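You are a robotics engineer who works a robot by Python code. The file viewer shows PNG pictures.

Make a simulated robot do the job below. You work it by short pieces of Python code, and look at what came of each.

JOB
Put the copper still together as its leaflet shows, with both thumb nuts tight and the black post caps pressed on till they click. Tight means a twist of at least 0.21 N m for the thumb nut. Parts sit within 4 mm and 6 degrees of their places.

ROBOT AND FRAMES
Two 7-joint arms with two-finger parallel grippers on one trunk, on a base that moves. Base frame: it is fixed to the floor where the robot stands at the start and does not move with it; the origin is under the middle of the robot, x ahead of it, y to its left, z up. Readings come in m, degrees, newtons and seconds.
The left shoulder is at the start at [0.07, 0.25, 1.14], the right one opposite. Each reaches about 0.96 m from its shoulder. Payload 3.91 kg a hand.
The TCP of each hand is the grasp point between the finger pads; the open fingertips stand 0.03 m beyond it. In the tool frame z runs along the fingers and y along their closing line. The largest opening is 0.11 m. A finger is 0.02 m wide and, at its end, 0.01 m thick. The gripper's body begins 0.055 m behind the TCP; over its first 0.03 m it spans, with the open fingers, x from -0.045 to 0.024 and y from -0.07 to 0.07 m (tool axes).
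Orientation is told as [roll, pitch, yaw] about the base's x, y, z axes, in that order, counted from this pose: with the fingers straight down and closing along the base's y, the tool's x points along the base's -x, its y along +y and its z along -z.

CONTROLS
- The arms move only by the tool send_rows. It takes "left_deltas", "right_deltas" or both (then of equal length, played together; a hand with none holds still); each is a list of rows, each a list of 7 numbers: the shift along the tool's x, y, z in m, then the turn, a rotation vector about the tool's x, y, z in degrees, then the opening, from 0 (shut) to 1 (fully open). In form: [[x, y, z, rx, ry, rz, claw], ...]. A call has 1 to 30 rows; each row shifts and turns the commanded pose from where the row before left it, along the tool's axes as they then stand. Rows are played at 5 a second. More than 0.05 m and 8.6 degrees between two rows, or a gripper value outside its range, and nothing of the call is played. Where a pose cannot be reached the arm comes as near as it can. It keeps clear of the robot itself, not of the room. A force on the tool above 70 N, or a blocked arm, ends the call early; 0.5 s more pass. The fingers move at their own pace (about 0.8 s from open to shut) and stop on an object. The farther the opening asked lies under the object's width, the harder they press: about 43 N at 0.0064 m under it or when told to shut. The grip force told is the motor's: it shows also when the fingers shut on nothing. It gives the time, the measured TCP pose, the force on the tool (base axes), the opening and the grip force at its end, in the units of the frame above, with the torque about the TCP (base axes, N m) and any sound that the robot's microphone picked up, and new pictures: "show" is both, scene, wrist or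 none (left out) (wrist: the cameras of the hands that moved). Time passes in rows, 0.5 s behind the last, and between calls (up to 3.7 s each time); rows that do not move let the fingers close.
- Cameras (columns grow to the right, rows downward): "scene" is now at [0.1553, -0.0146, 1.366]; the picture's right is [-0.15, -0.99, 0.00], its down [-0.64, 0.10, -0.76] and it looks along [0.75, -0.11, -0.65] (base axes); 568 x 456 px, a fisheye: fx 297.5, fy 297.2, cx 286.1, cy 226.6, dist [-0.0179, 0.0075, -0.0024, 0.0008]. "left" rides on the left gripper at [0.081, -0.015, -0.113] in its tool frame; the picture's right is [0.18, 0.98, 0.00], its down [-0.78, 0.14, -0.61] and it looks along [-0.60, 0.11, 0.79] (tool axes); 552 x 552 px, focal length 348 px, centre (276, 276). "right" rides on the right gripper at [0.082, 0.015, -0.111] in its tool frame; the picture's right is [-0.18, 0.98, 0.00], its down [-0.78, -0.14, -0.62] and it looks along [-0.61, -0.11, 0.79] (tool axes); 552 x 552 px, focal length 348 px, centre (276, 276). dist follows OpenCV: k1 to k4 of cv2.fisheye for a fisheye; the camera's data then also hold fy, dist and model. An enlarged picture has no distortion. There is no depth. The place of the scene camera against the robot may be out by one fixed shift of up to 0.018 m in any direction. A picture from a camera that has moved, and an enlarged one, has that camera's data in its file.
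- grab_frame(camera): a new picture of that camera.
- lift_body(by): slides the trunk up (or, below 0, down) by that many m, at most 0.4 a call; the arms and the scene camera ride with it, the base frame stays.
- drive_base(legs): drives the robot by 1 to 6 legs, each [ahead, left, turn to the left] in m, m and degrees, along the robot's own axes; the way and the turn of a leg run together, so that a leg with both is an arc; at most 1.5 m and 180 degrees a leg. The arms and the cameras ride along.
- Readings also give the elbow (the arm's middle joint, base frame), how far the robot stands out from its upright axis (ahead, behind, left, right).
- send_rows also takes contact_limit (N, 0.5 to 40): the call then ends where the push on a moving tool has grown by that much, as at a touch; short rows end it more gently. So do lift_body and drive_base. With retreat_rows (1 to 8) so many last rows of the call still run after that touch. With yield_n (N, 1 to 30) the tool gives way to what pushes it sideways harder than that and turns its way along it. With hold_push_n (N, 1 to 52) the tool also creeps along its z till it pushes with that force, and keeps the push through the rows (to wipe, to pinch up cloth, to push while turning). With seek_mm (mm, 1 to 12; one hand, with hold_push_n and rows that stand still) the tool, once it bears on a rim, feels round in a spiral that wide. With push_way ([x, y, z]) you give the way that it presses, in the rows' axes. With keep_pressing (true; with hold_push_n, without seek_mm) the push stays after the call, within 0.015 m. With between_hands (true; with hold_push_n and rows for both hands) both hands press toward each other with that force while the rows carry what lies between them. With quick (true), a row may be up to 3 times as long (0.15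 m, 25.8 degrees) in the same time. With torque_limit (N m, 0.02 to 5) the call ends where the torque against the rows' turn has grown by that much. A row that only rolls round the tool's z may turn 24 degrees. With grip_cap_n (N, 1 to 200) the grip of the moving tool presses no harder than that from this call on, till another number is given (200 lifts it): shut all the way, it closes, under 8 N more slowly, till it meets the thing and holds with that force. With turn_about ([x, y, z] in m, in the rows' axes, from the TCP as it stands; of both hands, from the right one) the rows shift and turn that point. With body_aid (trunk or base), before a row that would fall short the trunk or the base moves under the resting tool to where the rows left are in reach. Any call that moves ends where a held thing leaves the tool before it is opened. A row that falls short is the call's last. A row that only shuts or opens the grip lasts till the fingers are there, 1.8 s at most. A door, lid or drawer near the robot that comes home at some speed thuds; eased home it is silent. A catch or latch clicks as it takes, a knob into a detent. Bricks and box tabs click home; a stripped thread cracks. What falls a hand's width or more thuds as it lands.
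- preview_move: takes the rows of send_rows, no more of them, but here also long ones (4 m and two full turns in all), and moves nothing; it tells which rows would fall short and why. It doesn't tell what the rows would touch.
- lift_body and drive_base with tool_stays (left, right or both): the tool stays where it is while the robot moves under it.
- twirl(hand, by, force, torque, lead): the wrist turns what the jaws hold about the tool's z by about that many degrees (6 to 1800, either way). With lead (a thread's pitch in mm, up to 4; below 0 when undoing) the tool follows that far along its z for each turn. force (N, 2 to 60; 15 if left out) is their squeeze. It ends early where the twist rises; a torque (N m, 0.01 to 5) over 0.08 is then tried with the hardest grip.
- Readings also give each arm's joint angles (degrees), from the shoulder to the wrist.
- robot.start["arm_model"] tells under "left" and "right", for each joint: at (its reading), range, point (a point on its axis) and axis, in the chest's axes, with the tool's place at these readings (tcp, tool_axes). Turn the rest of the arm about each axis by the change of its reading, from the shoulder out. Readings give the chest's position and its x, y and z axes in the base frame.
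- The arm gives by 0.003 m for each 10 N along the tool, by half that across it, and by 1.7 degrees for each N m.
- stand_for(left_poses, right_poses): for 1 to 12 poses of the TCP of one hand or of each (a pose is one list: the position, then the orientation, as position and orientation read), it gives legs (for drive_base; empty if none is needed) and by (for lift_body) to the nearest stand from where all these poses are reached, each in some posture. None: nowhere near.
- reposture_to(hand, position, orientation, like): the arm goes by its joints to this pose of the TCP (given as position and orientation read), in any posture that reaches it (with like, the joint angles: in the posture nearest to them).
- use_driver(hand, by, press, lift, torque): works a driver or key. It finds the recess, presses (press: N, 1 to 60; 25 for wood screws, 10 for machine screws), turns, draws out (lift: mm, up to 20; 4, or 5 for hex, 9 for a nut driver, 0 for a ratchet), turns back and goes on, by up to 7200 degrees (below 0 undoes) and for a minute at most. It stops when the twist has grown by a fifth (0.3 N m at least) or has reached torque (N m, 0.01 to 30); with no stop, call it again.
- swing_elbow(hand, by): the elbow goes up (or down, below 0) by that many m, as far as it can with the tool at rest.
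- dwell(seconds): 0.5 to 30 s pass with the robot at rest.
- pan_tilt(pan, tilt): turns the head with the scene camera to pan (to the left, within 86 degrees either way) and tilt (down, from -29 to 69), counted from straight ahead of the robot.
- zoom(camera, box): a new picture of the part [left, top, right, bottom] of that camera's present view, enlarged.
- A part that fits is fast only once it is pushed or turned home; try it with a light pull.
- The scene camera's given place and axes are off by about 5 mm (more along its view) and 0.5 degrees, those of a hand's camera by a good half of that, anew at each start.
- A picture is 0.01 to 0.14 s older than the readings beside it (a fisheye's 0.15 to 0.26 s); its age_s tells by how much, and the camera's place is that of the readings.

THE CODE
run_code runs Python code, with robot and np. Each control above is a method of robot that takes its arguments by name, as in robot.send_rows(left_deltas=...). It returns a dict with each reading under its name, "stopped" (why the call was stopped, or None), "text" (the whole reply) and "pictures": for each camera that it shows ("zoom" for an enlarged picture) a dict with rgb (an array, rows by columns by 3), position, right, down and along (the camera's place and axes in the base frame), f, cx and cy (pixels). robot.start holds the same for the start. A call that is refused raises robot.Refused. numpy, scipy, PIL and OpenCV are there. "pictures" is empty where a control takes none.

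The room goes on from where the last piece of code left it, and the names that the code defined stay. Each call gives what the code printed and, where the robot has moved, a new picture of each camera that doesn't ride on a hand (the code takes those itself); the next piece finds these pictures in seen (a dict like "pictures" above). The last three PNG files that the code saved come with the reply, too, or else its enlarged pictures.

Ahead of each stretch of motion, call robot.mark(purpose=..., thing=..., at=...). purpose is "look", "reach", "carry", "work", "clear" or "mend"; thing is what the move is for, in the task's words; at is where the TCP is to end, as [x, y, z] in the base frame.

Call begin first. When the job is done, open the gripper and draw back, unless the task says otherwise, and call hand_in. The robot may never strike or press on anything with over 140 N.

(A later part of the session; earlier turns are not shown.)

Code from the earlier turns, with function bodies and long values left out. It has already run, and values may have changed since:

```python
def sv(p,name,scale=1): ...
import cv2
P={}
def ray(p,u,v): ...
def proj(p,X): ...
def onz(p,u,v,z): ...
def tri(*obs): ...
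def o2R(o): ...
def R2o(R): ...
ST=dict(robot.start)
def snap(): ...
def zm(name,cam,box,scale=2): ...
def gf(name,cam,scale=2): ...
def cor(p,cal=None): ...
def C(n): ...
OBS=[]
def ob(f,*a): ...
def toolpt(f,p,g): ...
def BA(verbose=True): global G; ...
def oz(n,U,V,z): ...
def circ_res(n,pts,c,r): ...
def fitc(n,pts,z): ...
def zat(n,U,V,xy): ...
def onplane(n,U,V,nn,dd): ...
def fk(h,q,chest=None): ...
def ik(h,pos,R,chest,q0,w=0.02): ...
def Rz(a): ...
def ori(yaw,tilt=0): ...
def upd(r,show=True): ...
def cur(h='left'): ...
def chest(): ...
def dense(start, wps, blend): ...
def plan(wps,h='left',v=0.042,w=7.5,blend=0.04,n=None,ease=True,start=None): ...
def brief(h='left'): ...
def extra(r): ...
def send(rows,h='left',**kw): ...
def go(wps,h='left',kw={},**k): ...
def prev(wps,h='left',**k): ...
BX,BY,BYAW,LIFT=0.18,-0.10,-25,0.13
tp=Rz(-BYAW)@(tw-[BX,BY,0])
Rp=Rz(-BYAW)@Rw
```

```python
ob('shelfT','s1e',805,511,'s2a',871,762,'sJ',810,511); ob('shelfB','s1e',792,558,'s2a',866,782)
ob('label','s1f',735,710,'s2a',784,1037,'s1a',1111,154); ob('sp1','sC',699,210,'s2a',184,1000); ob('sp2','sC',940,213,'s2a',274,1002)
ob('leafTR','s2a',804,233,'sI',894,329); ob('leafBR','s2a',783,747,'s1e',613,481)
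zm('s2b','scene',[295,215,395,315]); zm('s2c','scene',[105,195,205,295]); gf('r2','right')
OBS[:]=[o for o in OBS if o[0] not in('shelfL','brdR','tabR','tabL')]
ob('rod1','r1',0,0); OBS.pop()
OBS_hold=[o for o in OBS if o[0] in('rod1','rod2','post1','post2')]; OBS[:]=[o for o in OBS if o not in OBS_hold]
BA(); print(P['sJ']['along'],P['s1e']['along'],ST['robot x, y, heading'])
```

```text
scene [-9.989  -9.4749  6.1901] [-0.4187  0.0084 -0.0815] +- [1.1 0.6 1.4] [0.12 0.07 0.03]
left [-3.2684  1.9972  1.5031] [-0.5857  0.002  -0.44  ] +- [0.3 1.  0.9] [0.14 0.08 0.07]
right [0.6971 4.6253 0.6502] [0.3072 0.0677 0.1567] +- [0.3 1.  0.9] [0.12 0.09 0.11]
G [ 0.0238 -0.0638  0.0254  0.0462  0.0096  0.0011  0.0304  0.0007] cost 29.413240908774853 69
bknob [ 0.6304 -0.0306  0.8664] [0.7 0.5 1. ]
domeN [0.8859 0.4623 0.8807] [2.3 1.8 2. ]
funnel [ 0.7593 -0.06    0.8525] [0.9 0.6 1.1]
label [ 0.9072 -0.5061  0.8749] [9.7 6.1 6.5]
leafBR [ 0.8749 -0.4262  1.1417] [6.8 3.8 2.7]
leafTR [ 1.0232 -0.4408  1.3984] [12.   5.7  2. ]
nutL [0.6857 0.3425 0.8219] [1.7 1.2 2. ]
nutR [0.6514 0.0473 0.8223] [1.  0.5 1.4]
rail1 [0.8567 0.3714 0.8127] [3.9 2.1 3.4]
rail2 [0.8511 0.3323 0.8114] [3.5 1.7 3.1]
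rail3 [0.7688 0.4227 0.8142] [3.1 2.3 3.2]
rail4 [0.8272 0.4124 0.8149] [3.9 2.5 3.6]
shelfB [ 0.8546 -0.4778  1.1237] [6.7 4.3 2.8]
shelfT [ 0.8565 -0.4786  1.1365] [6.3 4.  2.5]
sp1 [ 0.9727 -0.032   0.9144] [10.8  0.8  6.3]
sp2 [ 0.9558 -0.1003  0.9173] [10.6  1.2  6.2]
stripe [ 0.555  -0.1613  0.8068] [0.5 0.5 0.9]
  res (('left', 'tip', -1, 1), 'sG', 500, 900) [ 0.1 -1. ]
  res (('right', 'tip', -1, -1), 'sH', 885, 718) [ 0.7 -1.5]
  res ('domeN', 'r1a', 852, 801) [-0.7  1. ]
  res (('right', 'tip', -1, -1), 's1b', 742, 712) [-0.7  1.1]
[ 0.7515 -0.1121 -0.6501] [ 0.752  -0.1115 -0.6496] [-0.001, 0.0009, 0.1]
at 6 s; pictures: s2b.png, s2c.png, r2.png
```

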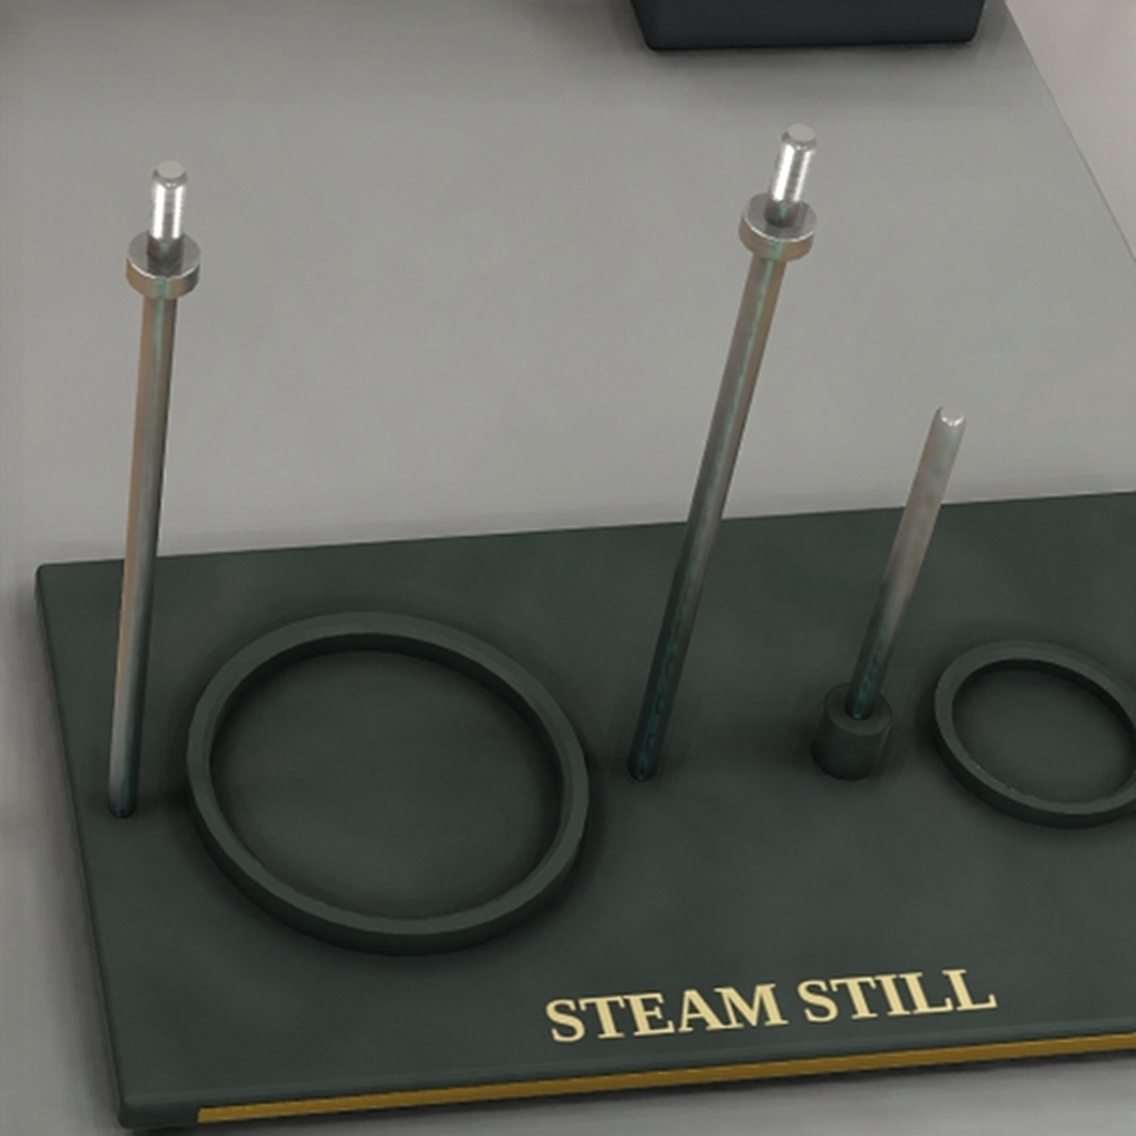

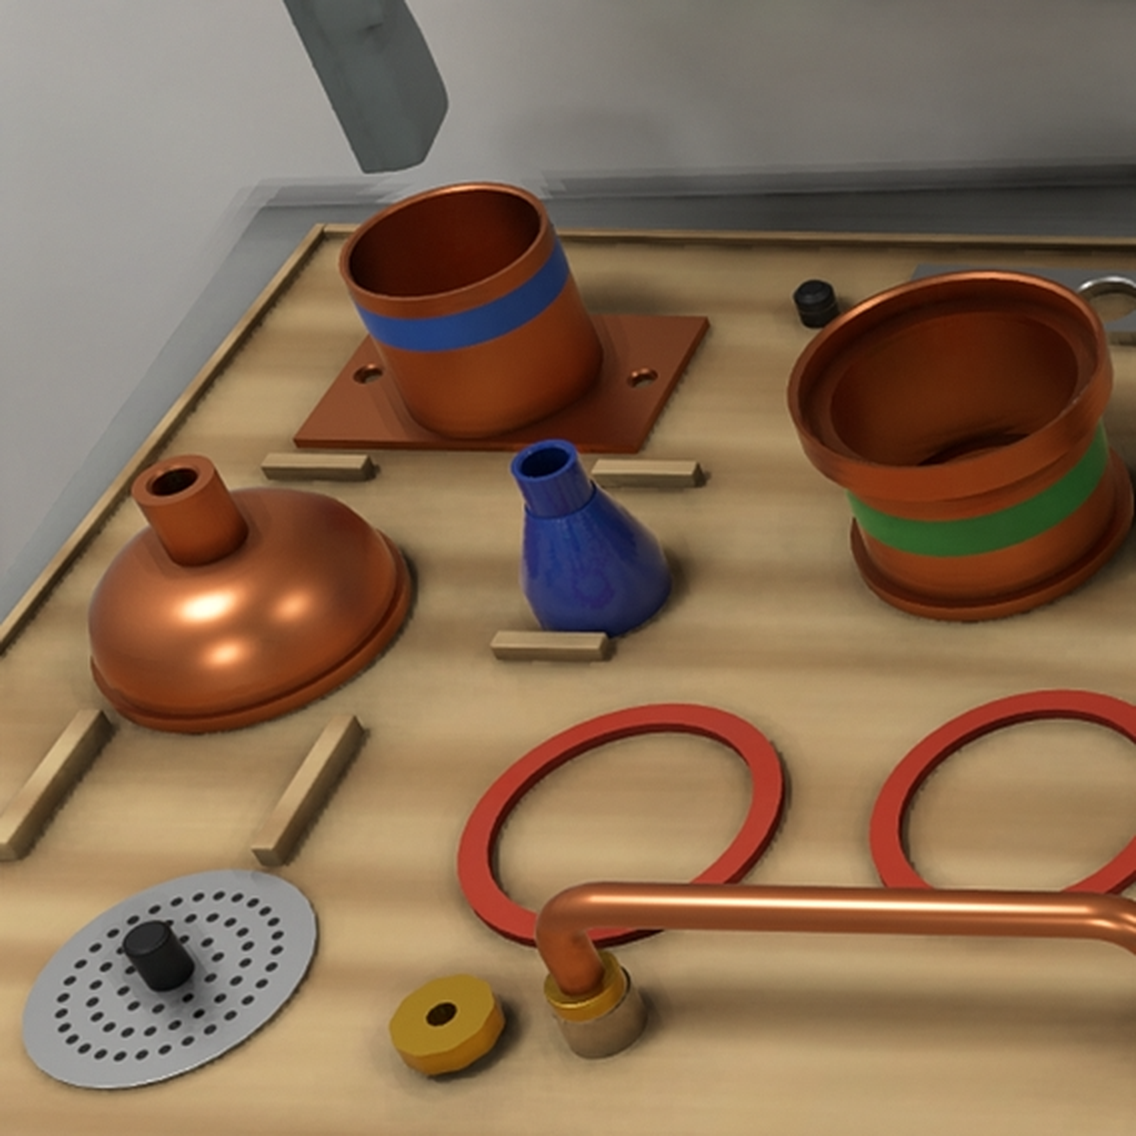

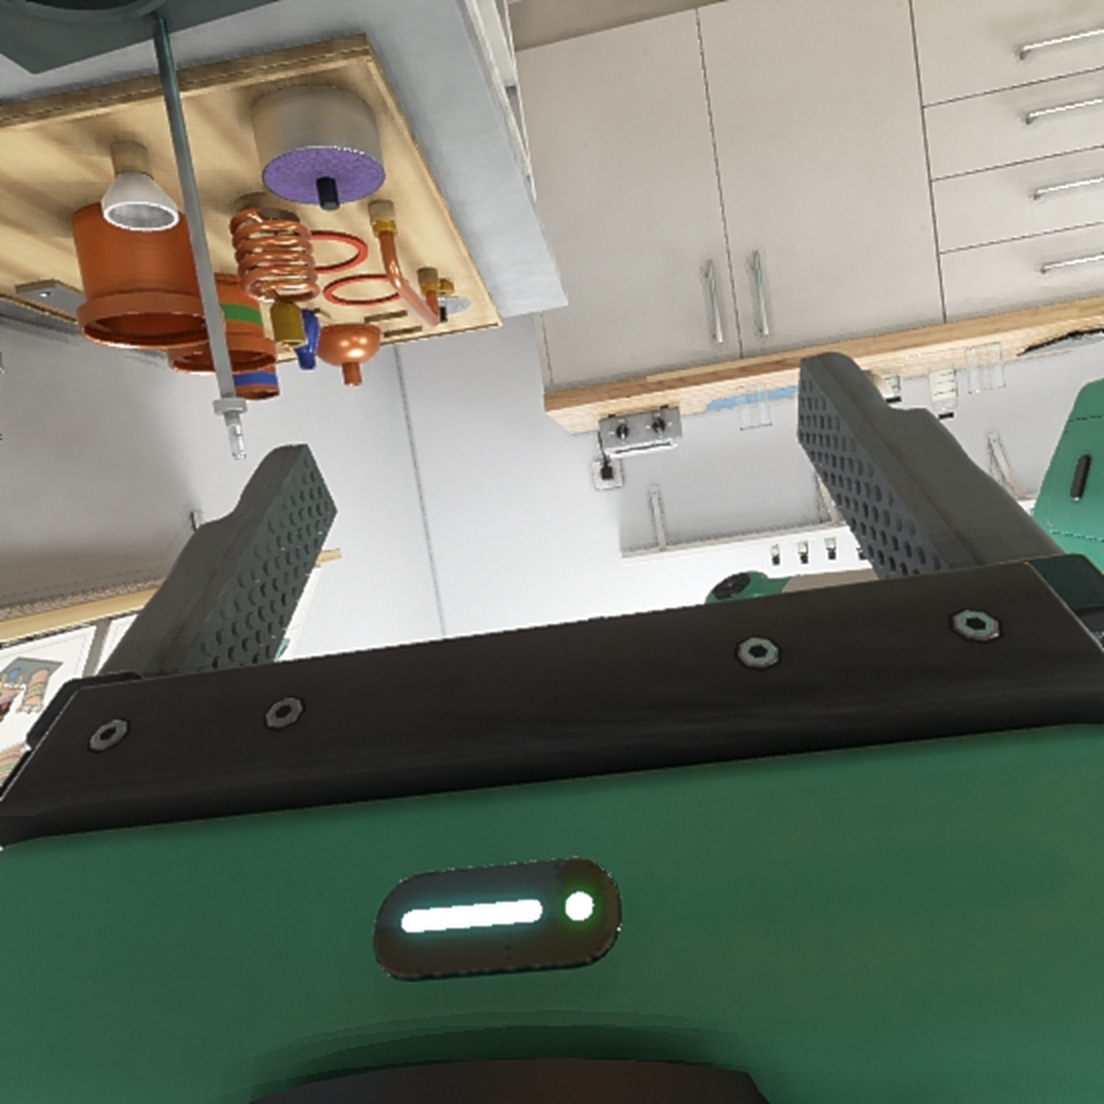

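```python
OBS+=OBS_hold
ob('rod1','s2b',170,170,'r2',240,458); ob('rod2','s2b',799,133); ob('post1','s2b',950,413)
ob('nutL','s2c',441,1014); ob('domeN','s2c',172,482); ob('flaskN','s2c',544,462); ob('sknob','s2c',148,938,'sA',395,828); ob('cupH1','s2c',368,374,'sA',648,345); ob('cupH2','s2c',642,376,'sA',910,349); ob('capL','s2c',814,288)
ob('bknob','r2',329,203); ob('funnel','r2',141,215); ob('stripe','s2b',199,1115)
r=upd(robot.drive_base(legs=[[0.204,-0.058,-25]]))
gf('l3','left'); gf('r3','right')
```

```text
clock: 8.1
left_position: [0.7819, -0.1176, 1.2695]
left_orientation: [-0.1, -0.1, -24.9]
left_contact_force: [-0.2, 0.5, -0.9]
left_torque: [-0.01, 0.01, -0.02]
left_opening: 0.1098
left_finger_force: 0.1
left_joint angles: [94.1, 44.5, -65.9, 103.4, -80.2, 115.3, -118.2]
left_elbow: [0.7409, 0.2132, 1.3003]
right_position: [0.424, -0.6075, 1.1012]
right_orientation: [-0.5, -56.9, 58.2]
right_contact_force: [-0.6, 1.2, 0.5]
right_torque: [0.0, 0.02, -0.01]
right_opening: 0.1099
right_finger_force: 0.0
right_joint angles: [74.6, 93.8, -85.9, 117.4, 143.2, -58.1, -81.9]
right_elbow: [-0.0252, -0.7175, 1.2746]
trunk travel left (down, up): [-0.705, 0.235]
robot x, y, heading: [0.1898, -0.0986, -24.8]
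stands out: [0.598, 0.29, 0.6, 0.718]
chest position: [0.1931, -0.1007, 1.2687]
chest axes: [[0.9067, -0.4217, -0.001], [0.4217, 0.9067, -0.0004], [0.0011, -0.0001, 1.0]]
head pan, tilt: [-8.4, 40.3]
at 8 s; pictures: scene, l3.png, r3.png
```

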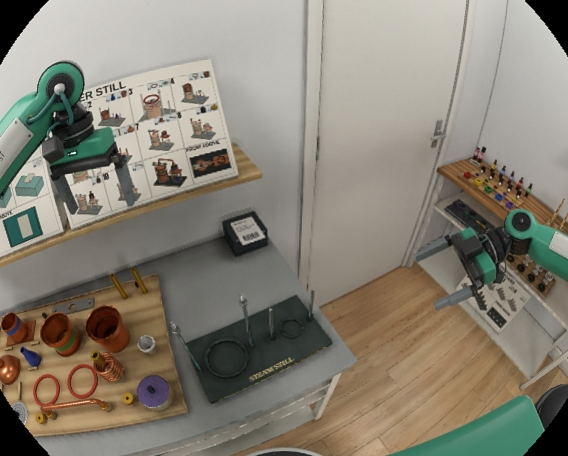

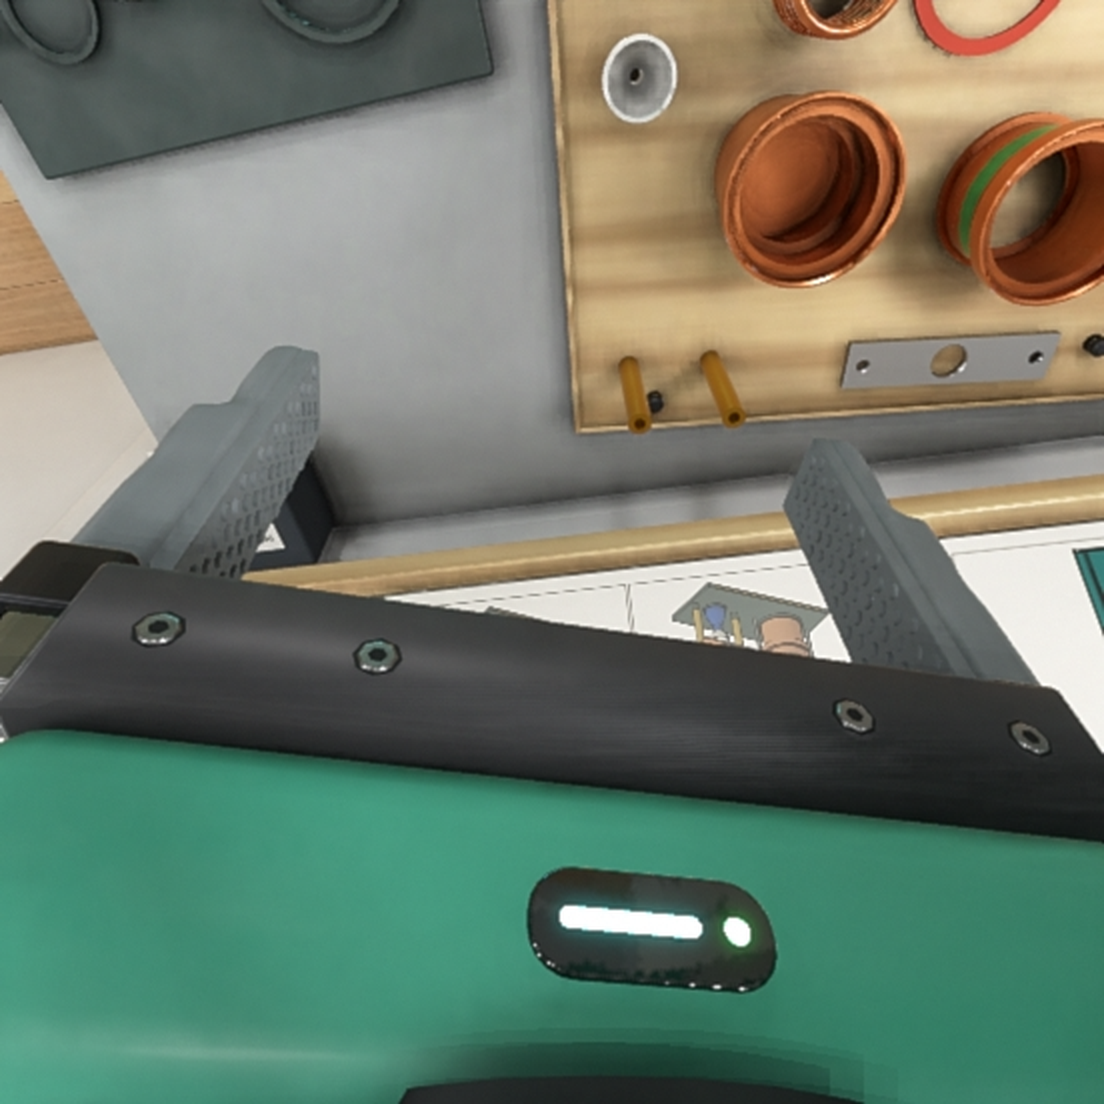

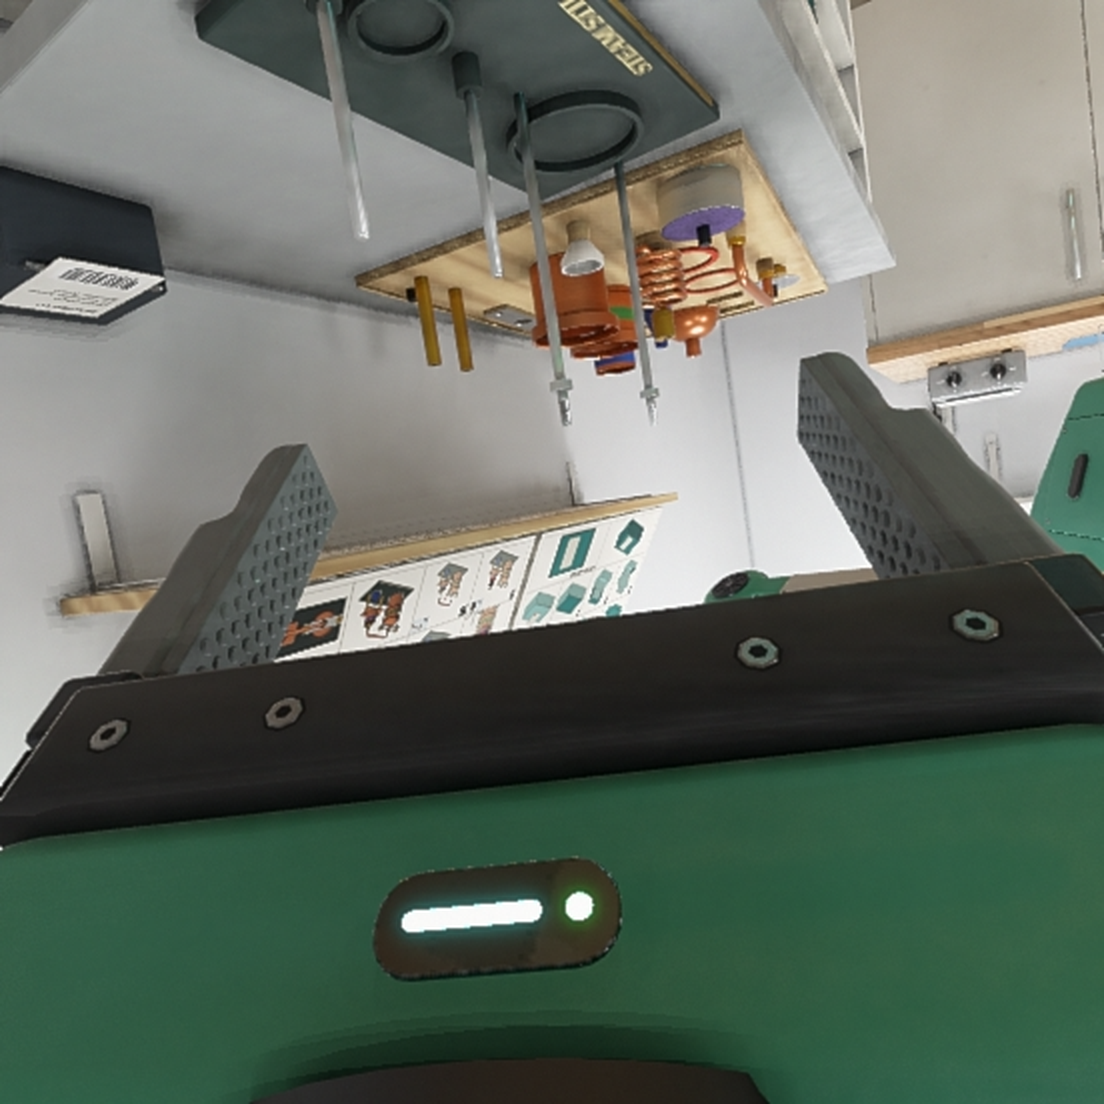

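```python
zm('l3a','left',[350,30,480,160]); zm('l3b','left',[290,110,420,240]); zm('l3c','left',[412,70,552,210])
```

```text
at 8 s; pictures: l3a.png, l3b.png, l3c.png
```

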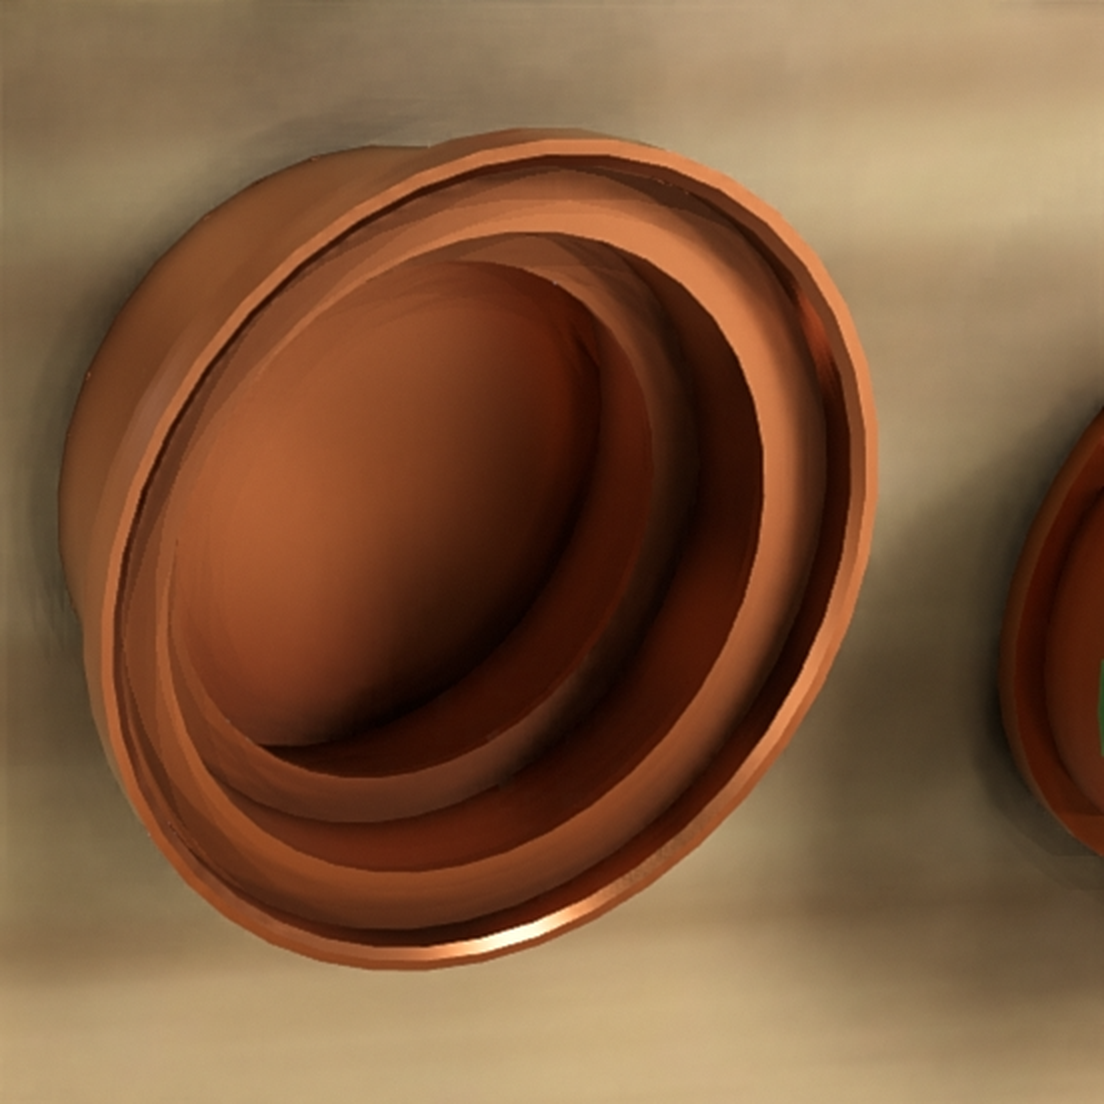

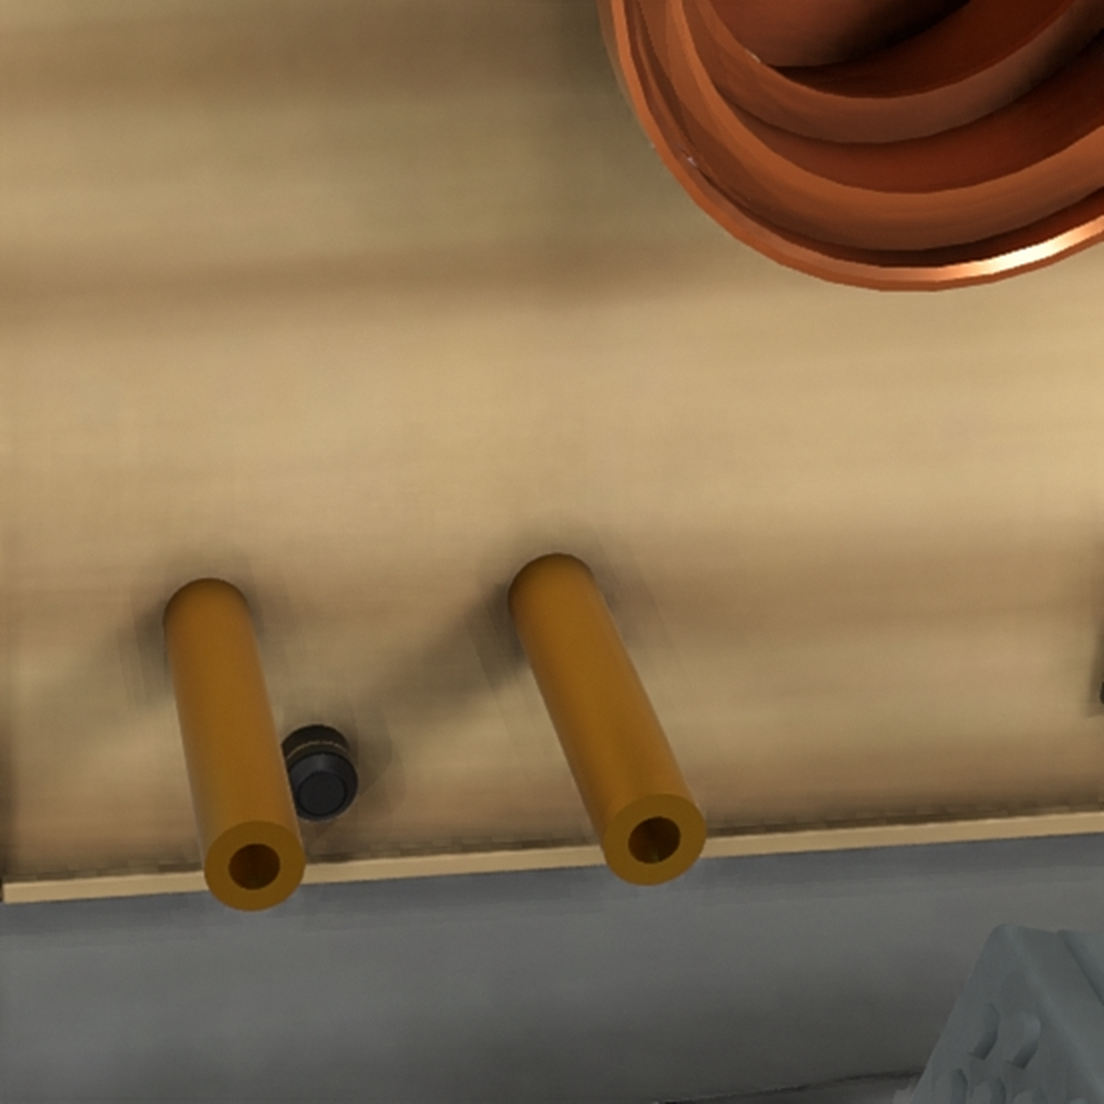

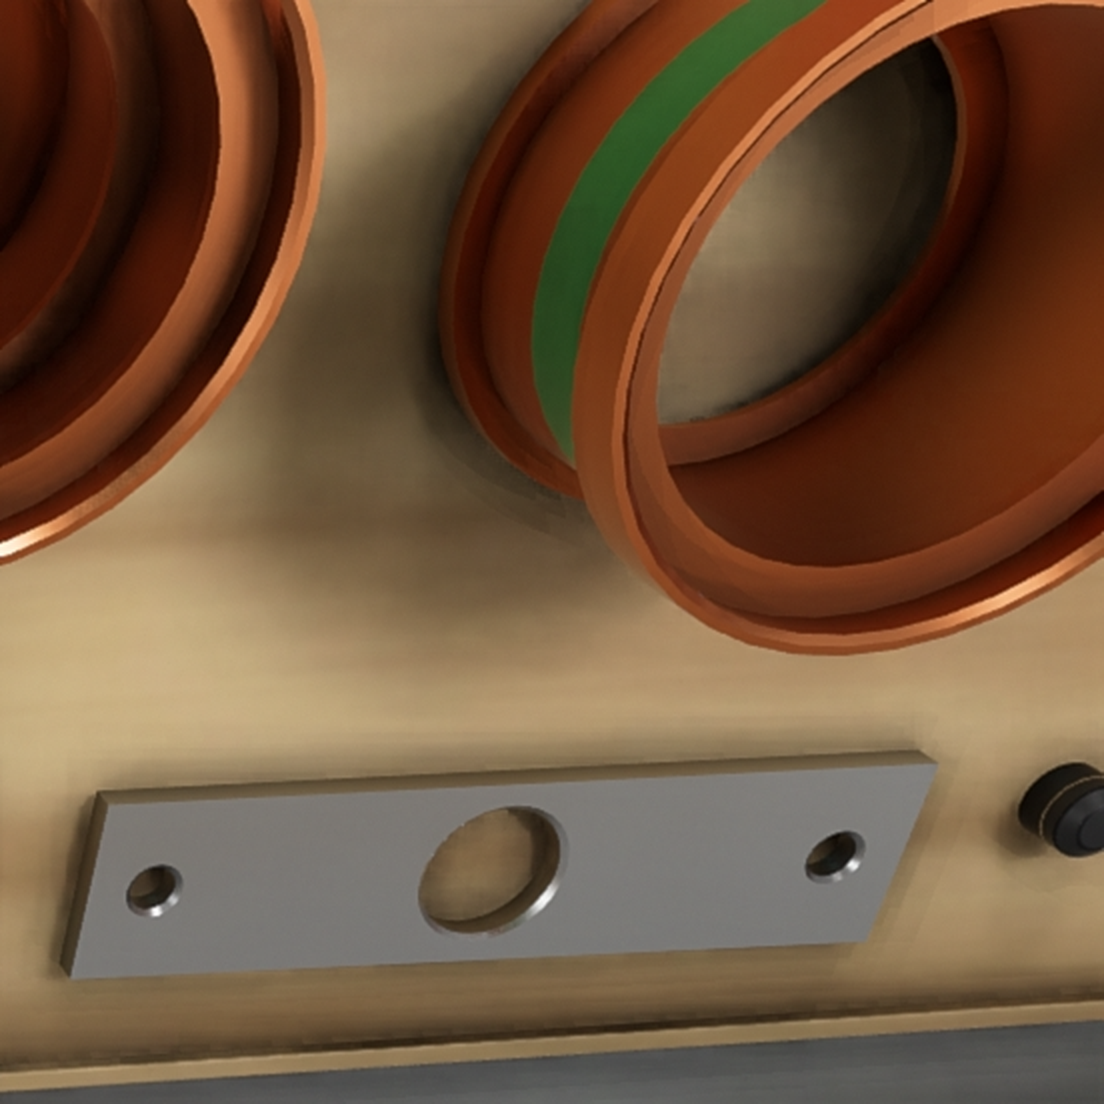

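```python
zm('r3a','right',[225,95,355,225]); zm('r3b','right',[145,0,295,150])
robot.mark(purpose='look',thing='parts board and still base',at=ST['left_position'])
r=upd(robot.pan_tilt(pan=24,tilt=50),False); brief(); print(ST['head pan, tilt'])
zm('s4a','scene',[310,195,460,345])
```

```text
t 9.5 stop None | left [0.7847, -0.1212, 1.2692] [0.0, 0.1, -24.9] F [-0.2, -1.0, -0.4] T [-0.03, -0.05, 0.0] op 0.1098 gf 0.1 
   q [94.1, 44.4, -65.9, 103.2, -80.3, 115.3, -118.3] elb [0.7431, 0.2128, 1.2993] chest z 1.27
[23.9, 49.9]
at 10 s; pictures: scene, r3a.png, r3b.png, s4a.png
```

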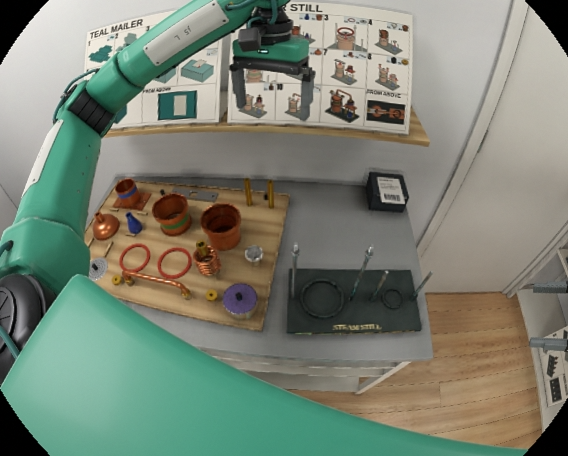

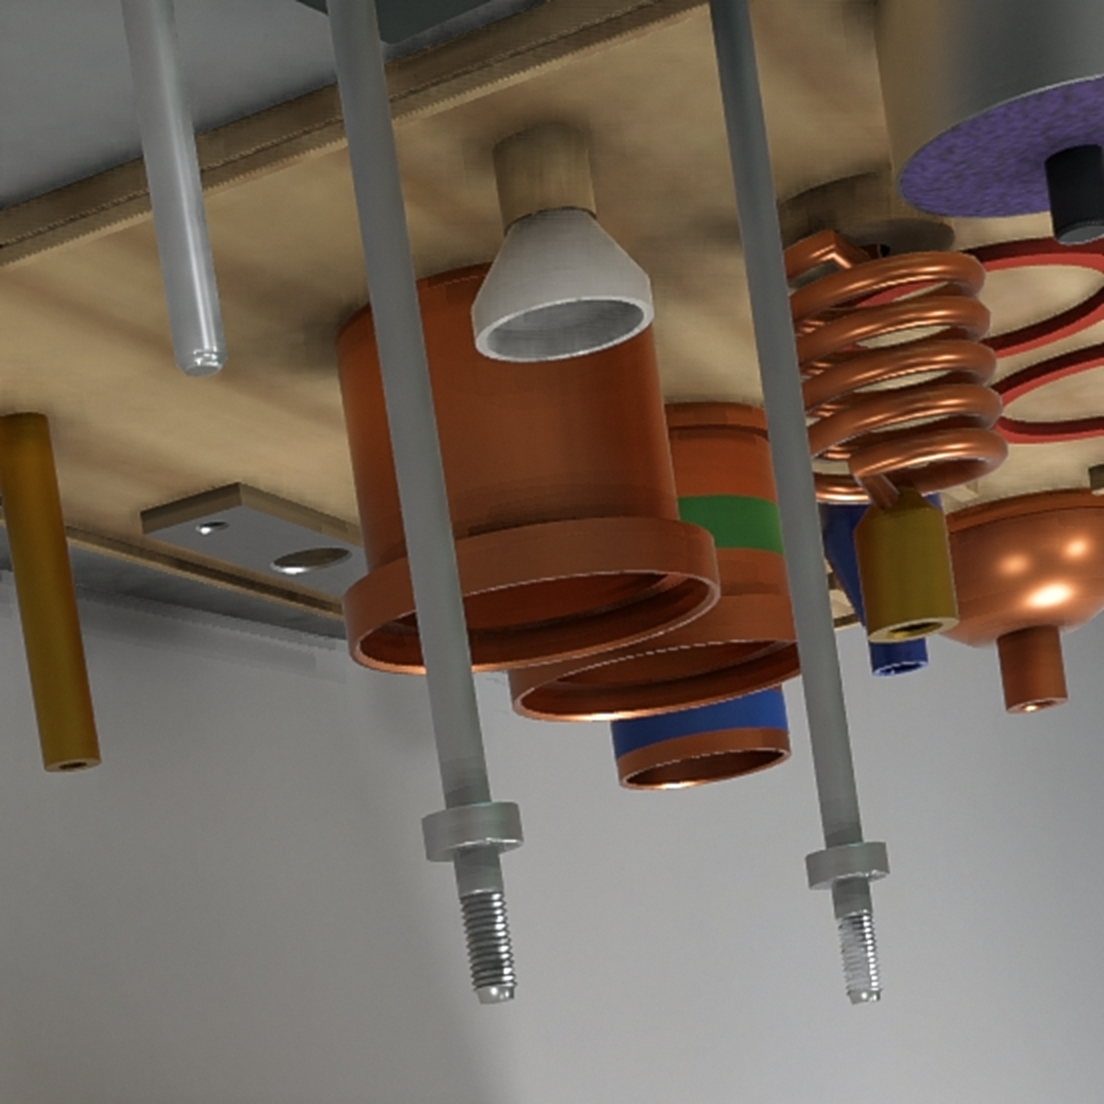

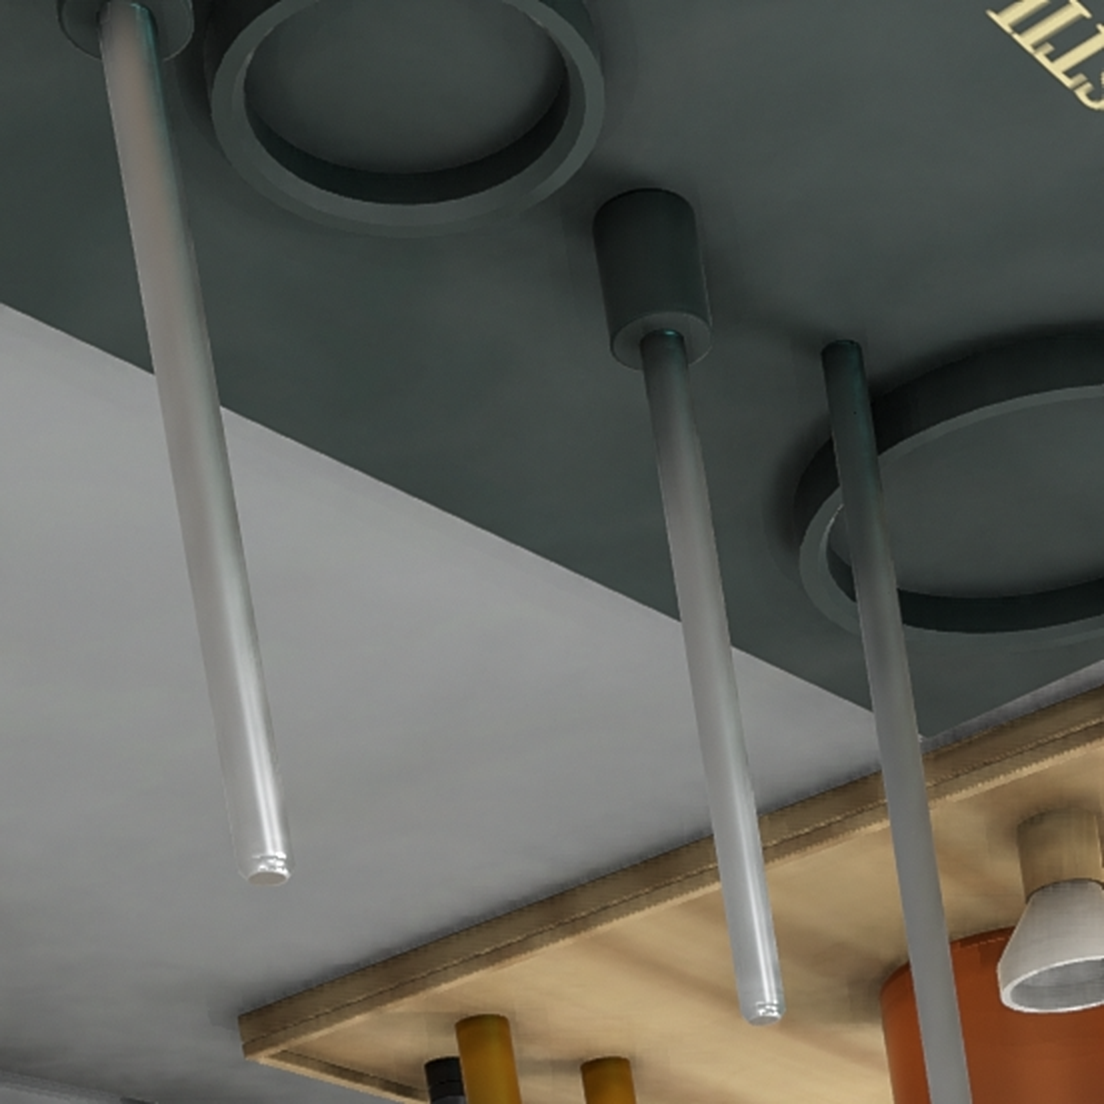

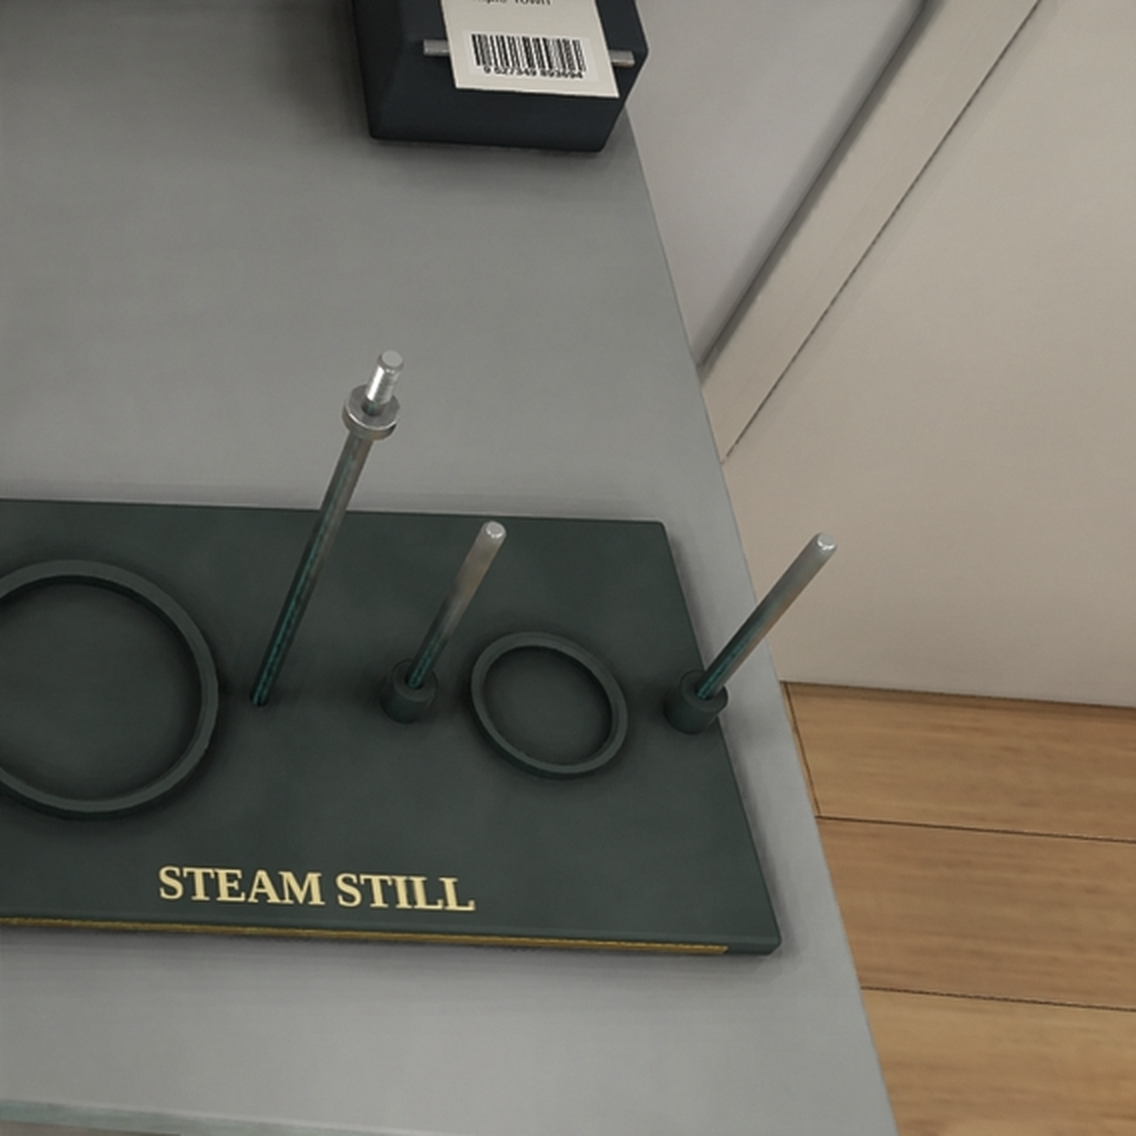

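```python
def shift(a,b):
    A=cv2.cvtColor(P[a]['rgb'],cv2.COLOR_RGB2GRAY).astype(np.float32);B=cv2.cvtColor(P[b]['rgb'],cv2.COLOR_RGB2GRAY).astype(np.float32)
    return cv2.phaseCorrelate(A,B,cv2.createHanningWindow(A.shape[::-1],cv2.CV_32F))
zm('l4a','left',[350,30,480,160]); zm('l4b','left',[290,110,420,240]); zm('r4a','right',[225,95,355,225])
for a,b,X in[('l3a','l4a',[0.84,0.03,0.89]),('l3b','l4b',[0.96,-0.06,0.88]),('r3a','r4a',[0.64,-0.23,0.95])]:
    print(a,shift(a,b),'pred',proj(P[b],X)-proj(P[a],X),'mm/px',np.linalg.norm(X-P[a]['position'])/P[a]['f']*1000,P[a]['position'],P[b]['position'])
print(ST['robot x, y, heading'],ST['right_position'],ST['right_orientation'],ST['chest position'])
zm('s4b','scene',[270,230,385,345]); zm('s4c','scene',[180,170,300,290]); zm('s4d','scene',[85,170,205,290])
```

```text
l3a ((6.505712022321347, -5.752858131174321), 0.5672613850990196) pred [ 5.0988 -2.9159] mm/px 0.3569085301049027 [ 0.7038 -0.0985  1.3827] [ 0.7054 -0.1003  1.3806]
l3b ((3.6301449321957193, -2.1109108514555714), 0.5979522464819896) pred [ 3.2267 -0.2284] mm/px 0.38294512383167084 [ 0.7038 -0.0985  1.3827] [ 0.7054 -0.1003  1.3806]
r3a ((3.9541375732378015, 1.542564348634528), 0.6810214815684307) pred [11.0937  3.4423] mm/px 0.4005523060583529 [ 0.3385 -0.7184  1.0931] [ 0.341  -0.7213  1.0908]
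[0.1898, -0.0986, -24.8] [0.4263, -0.6117, 1.0985] [-0.1, -57.0, 58.0] [0.194, -0.1026, 1.27]
at 10 s; pictures: s4b.png, s4c.png, s4d.png
```

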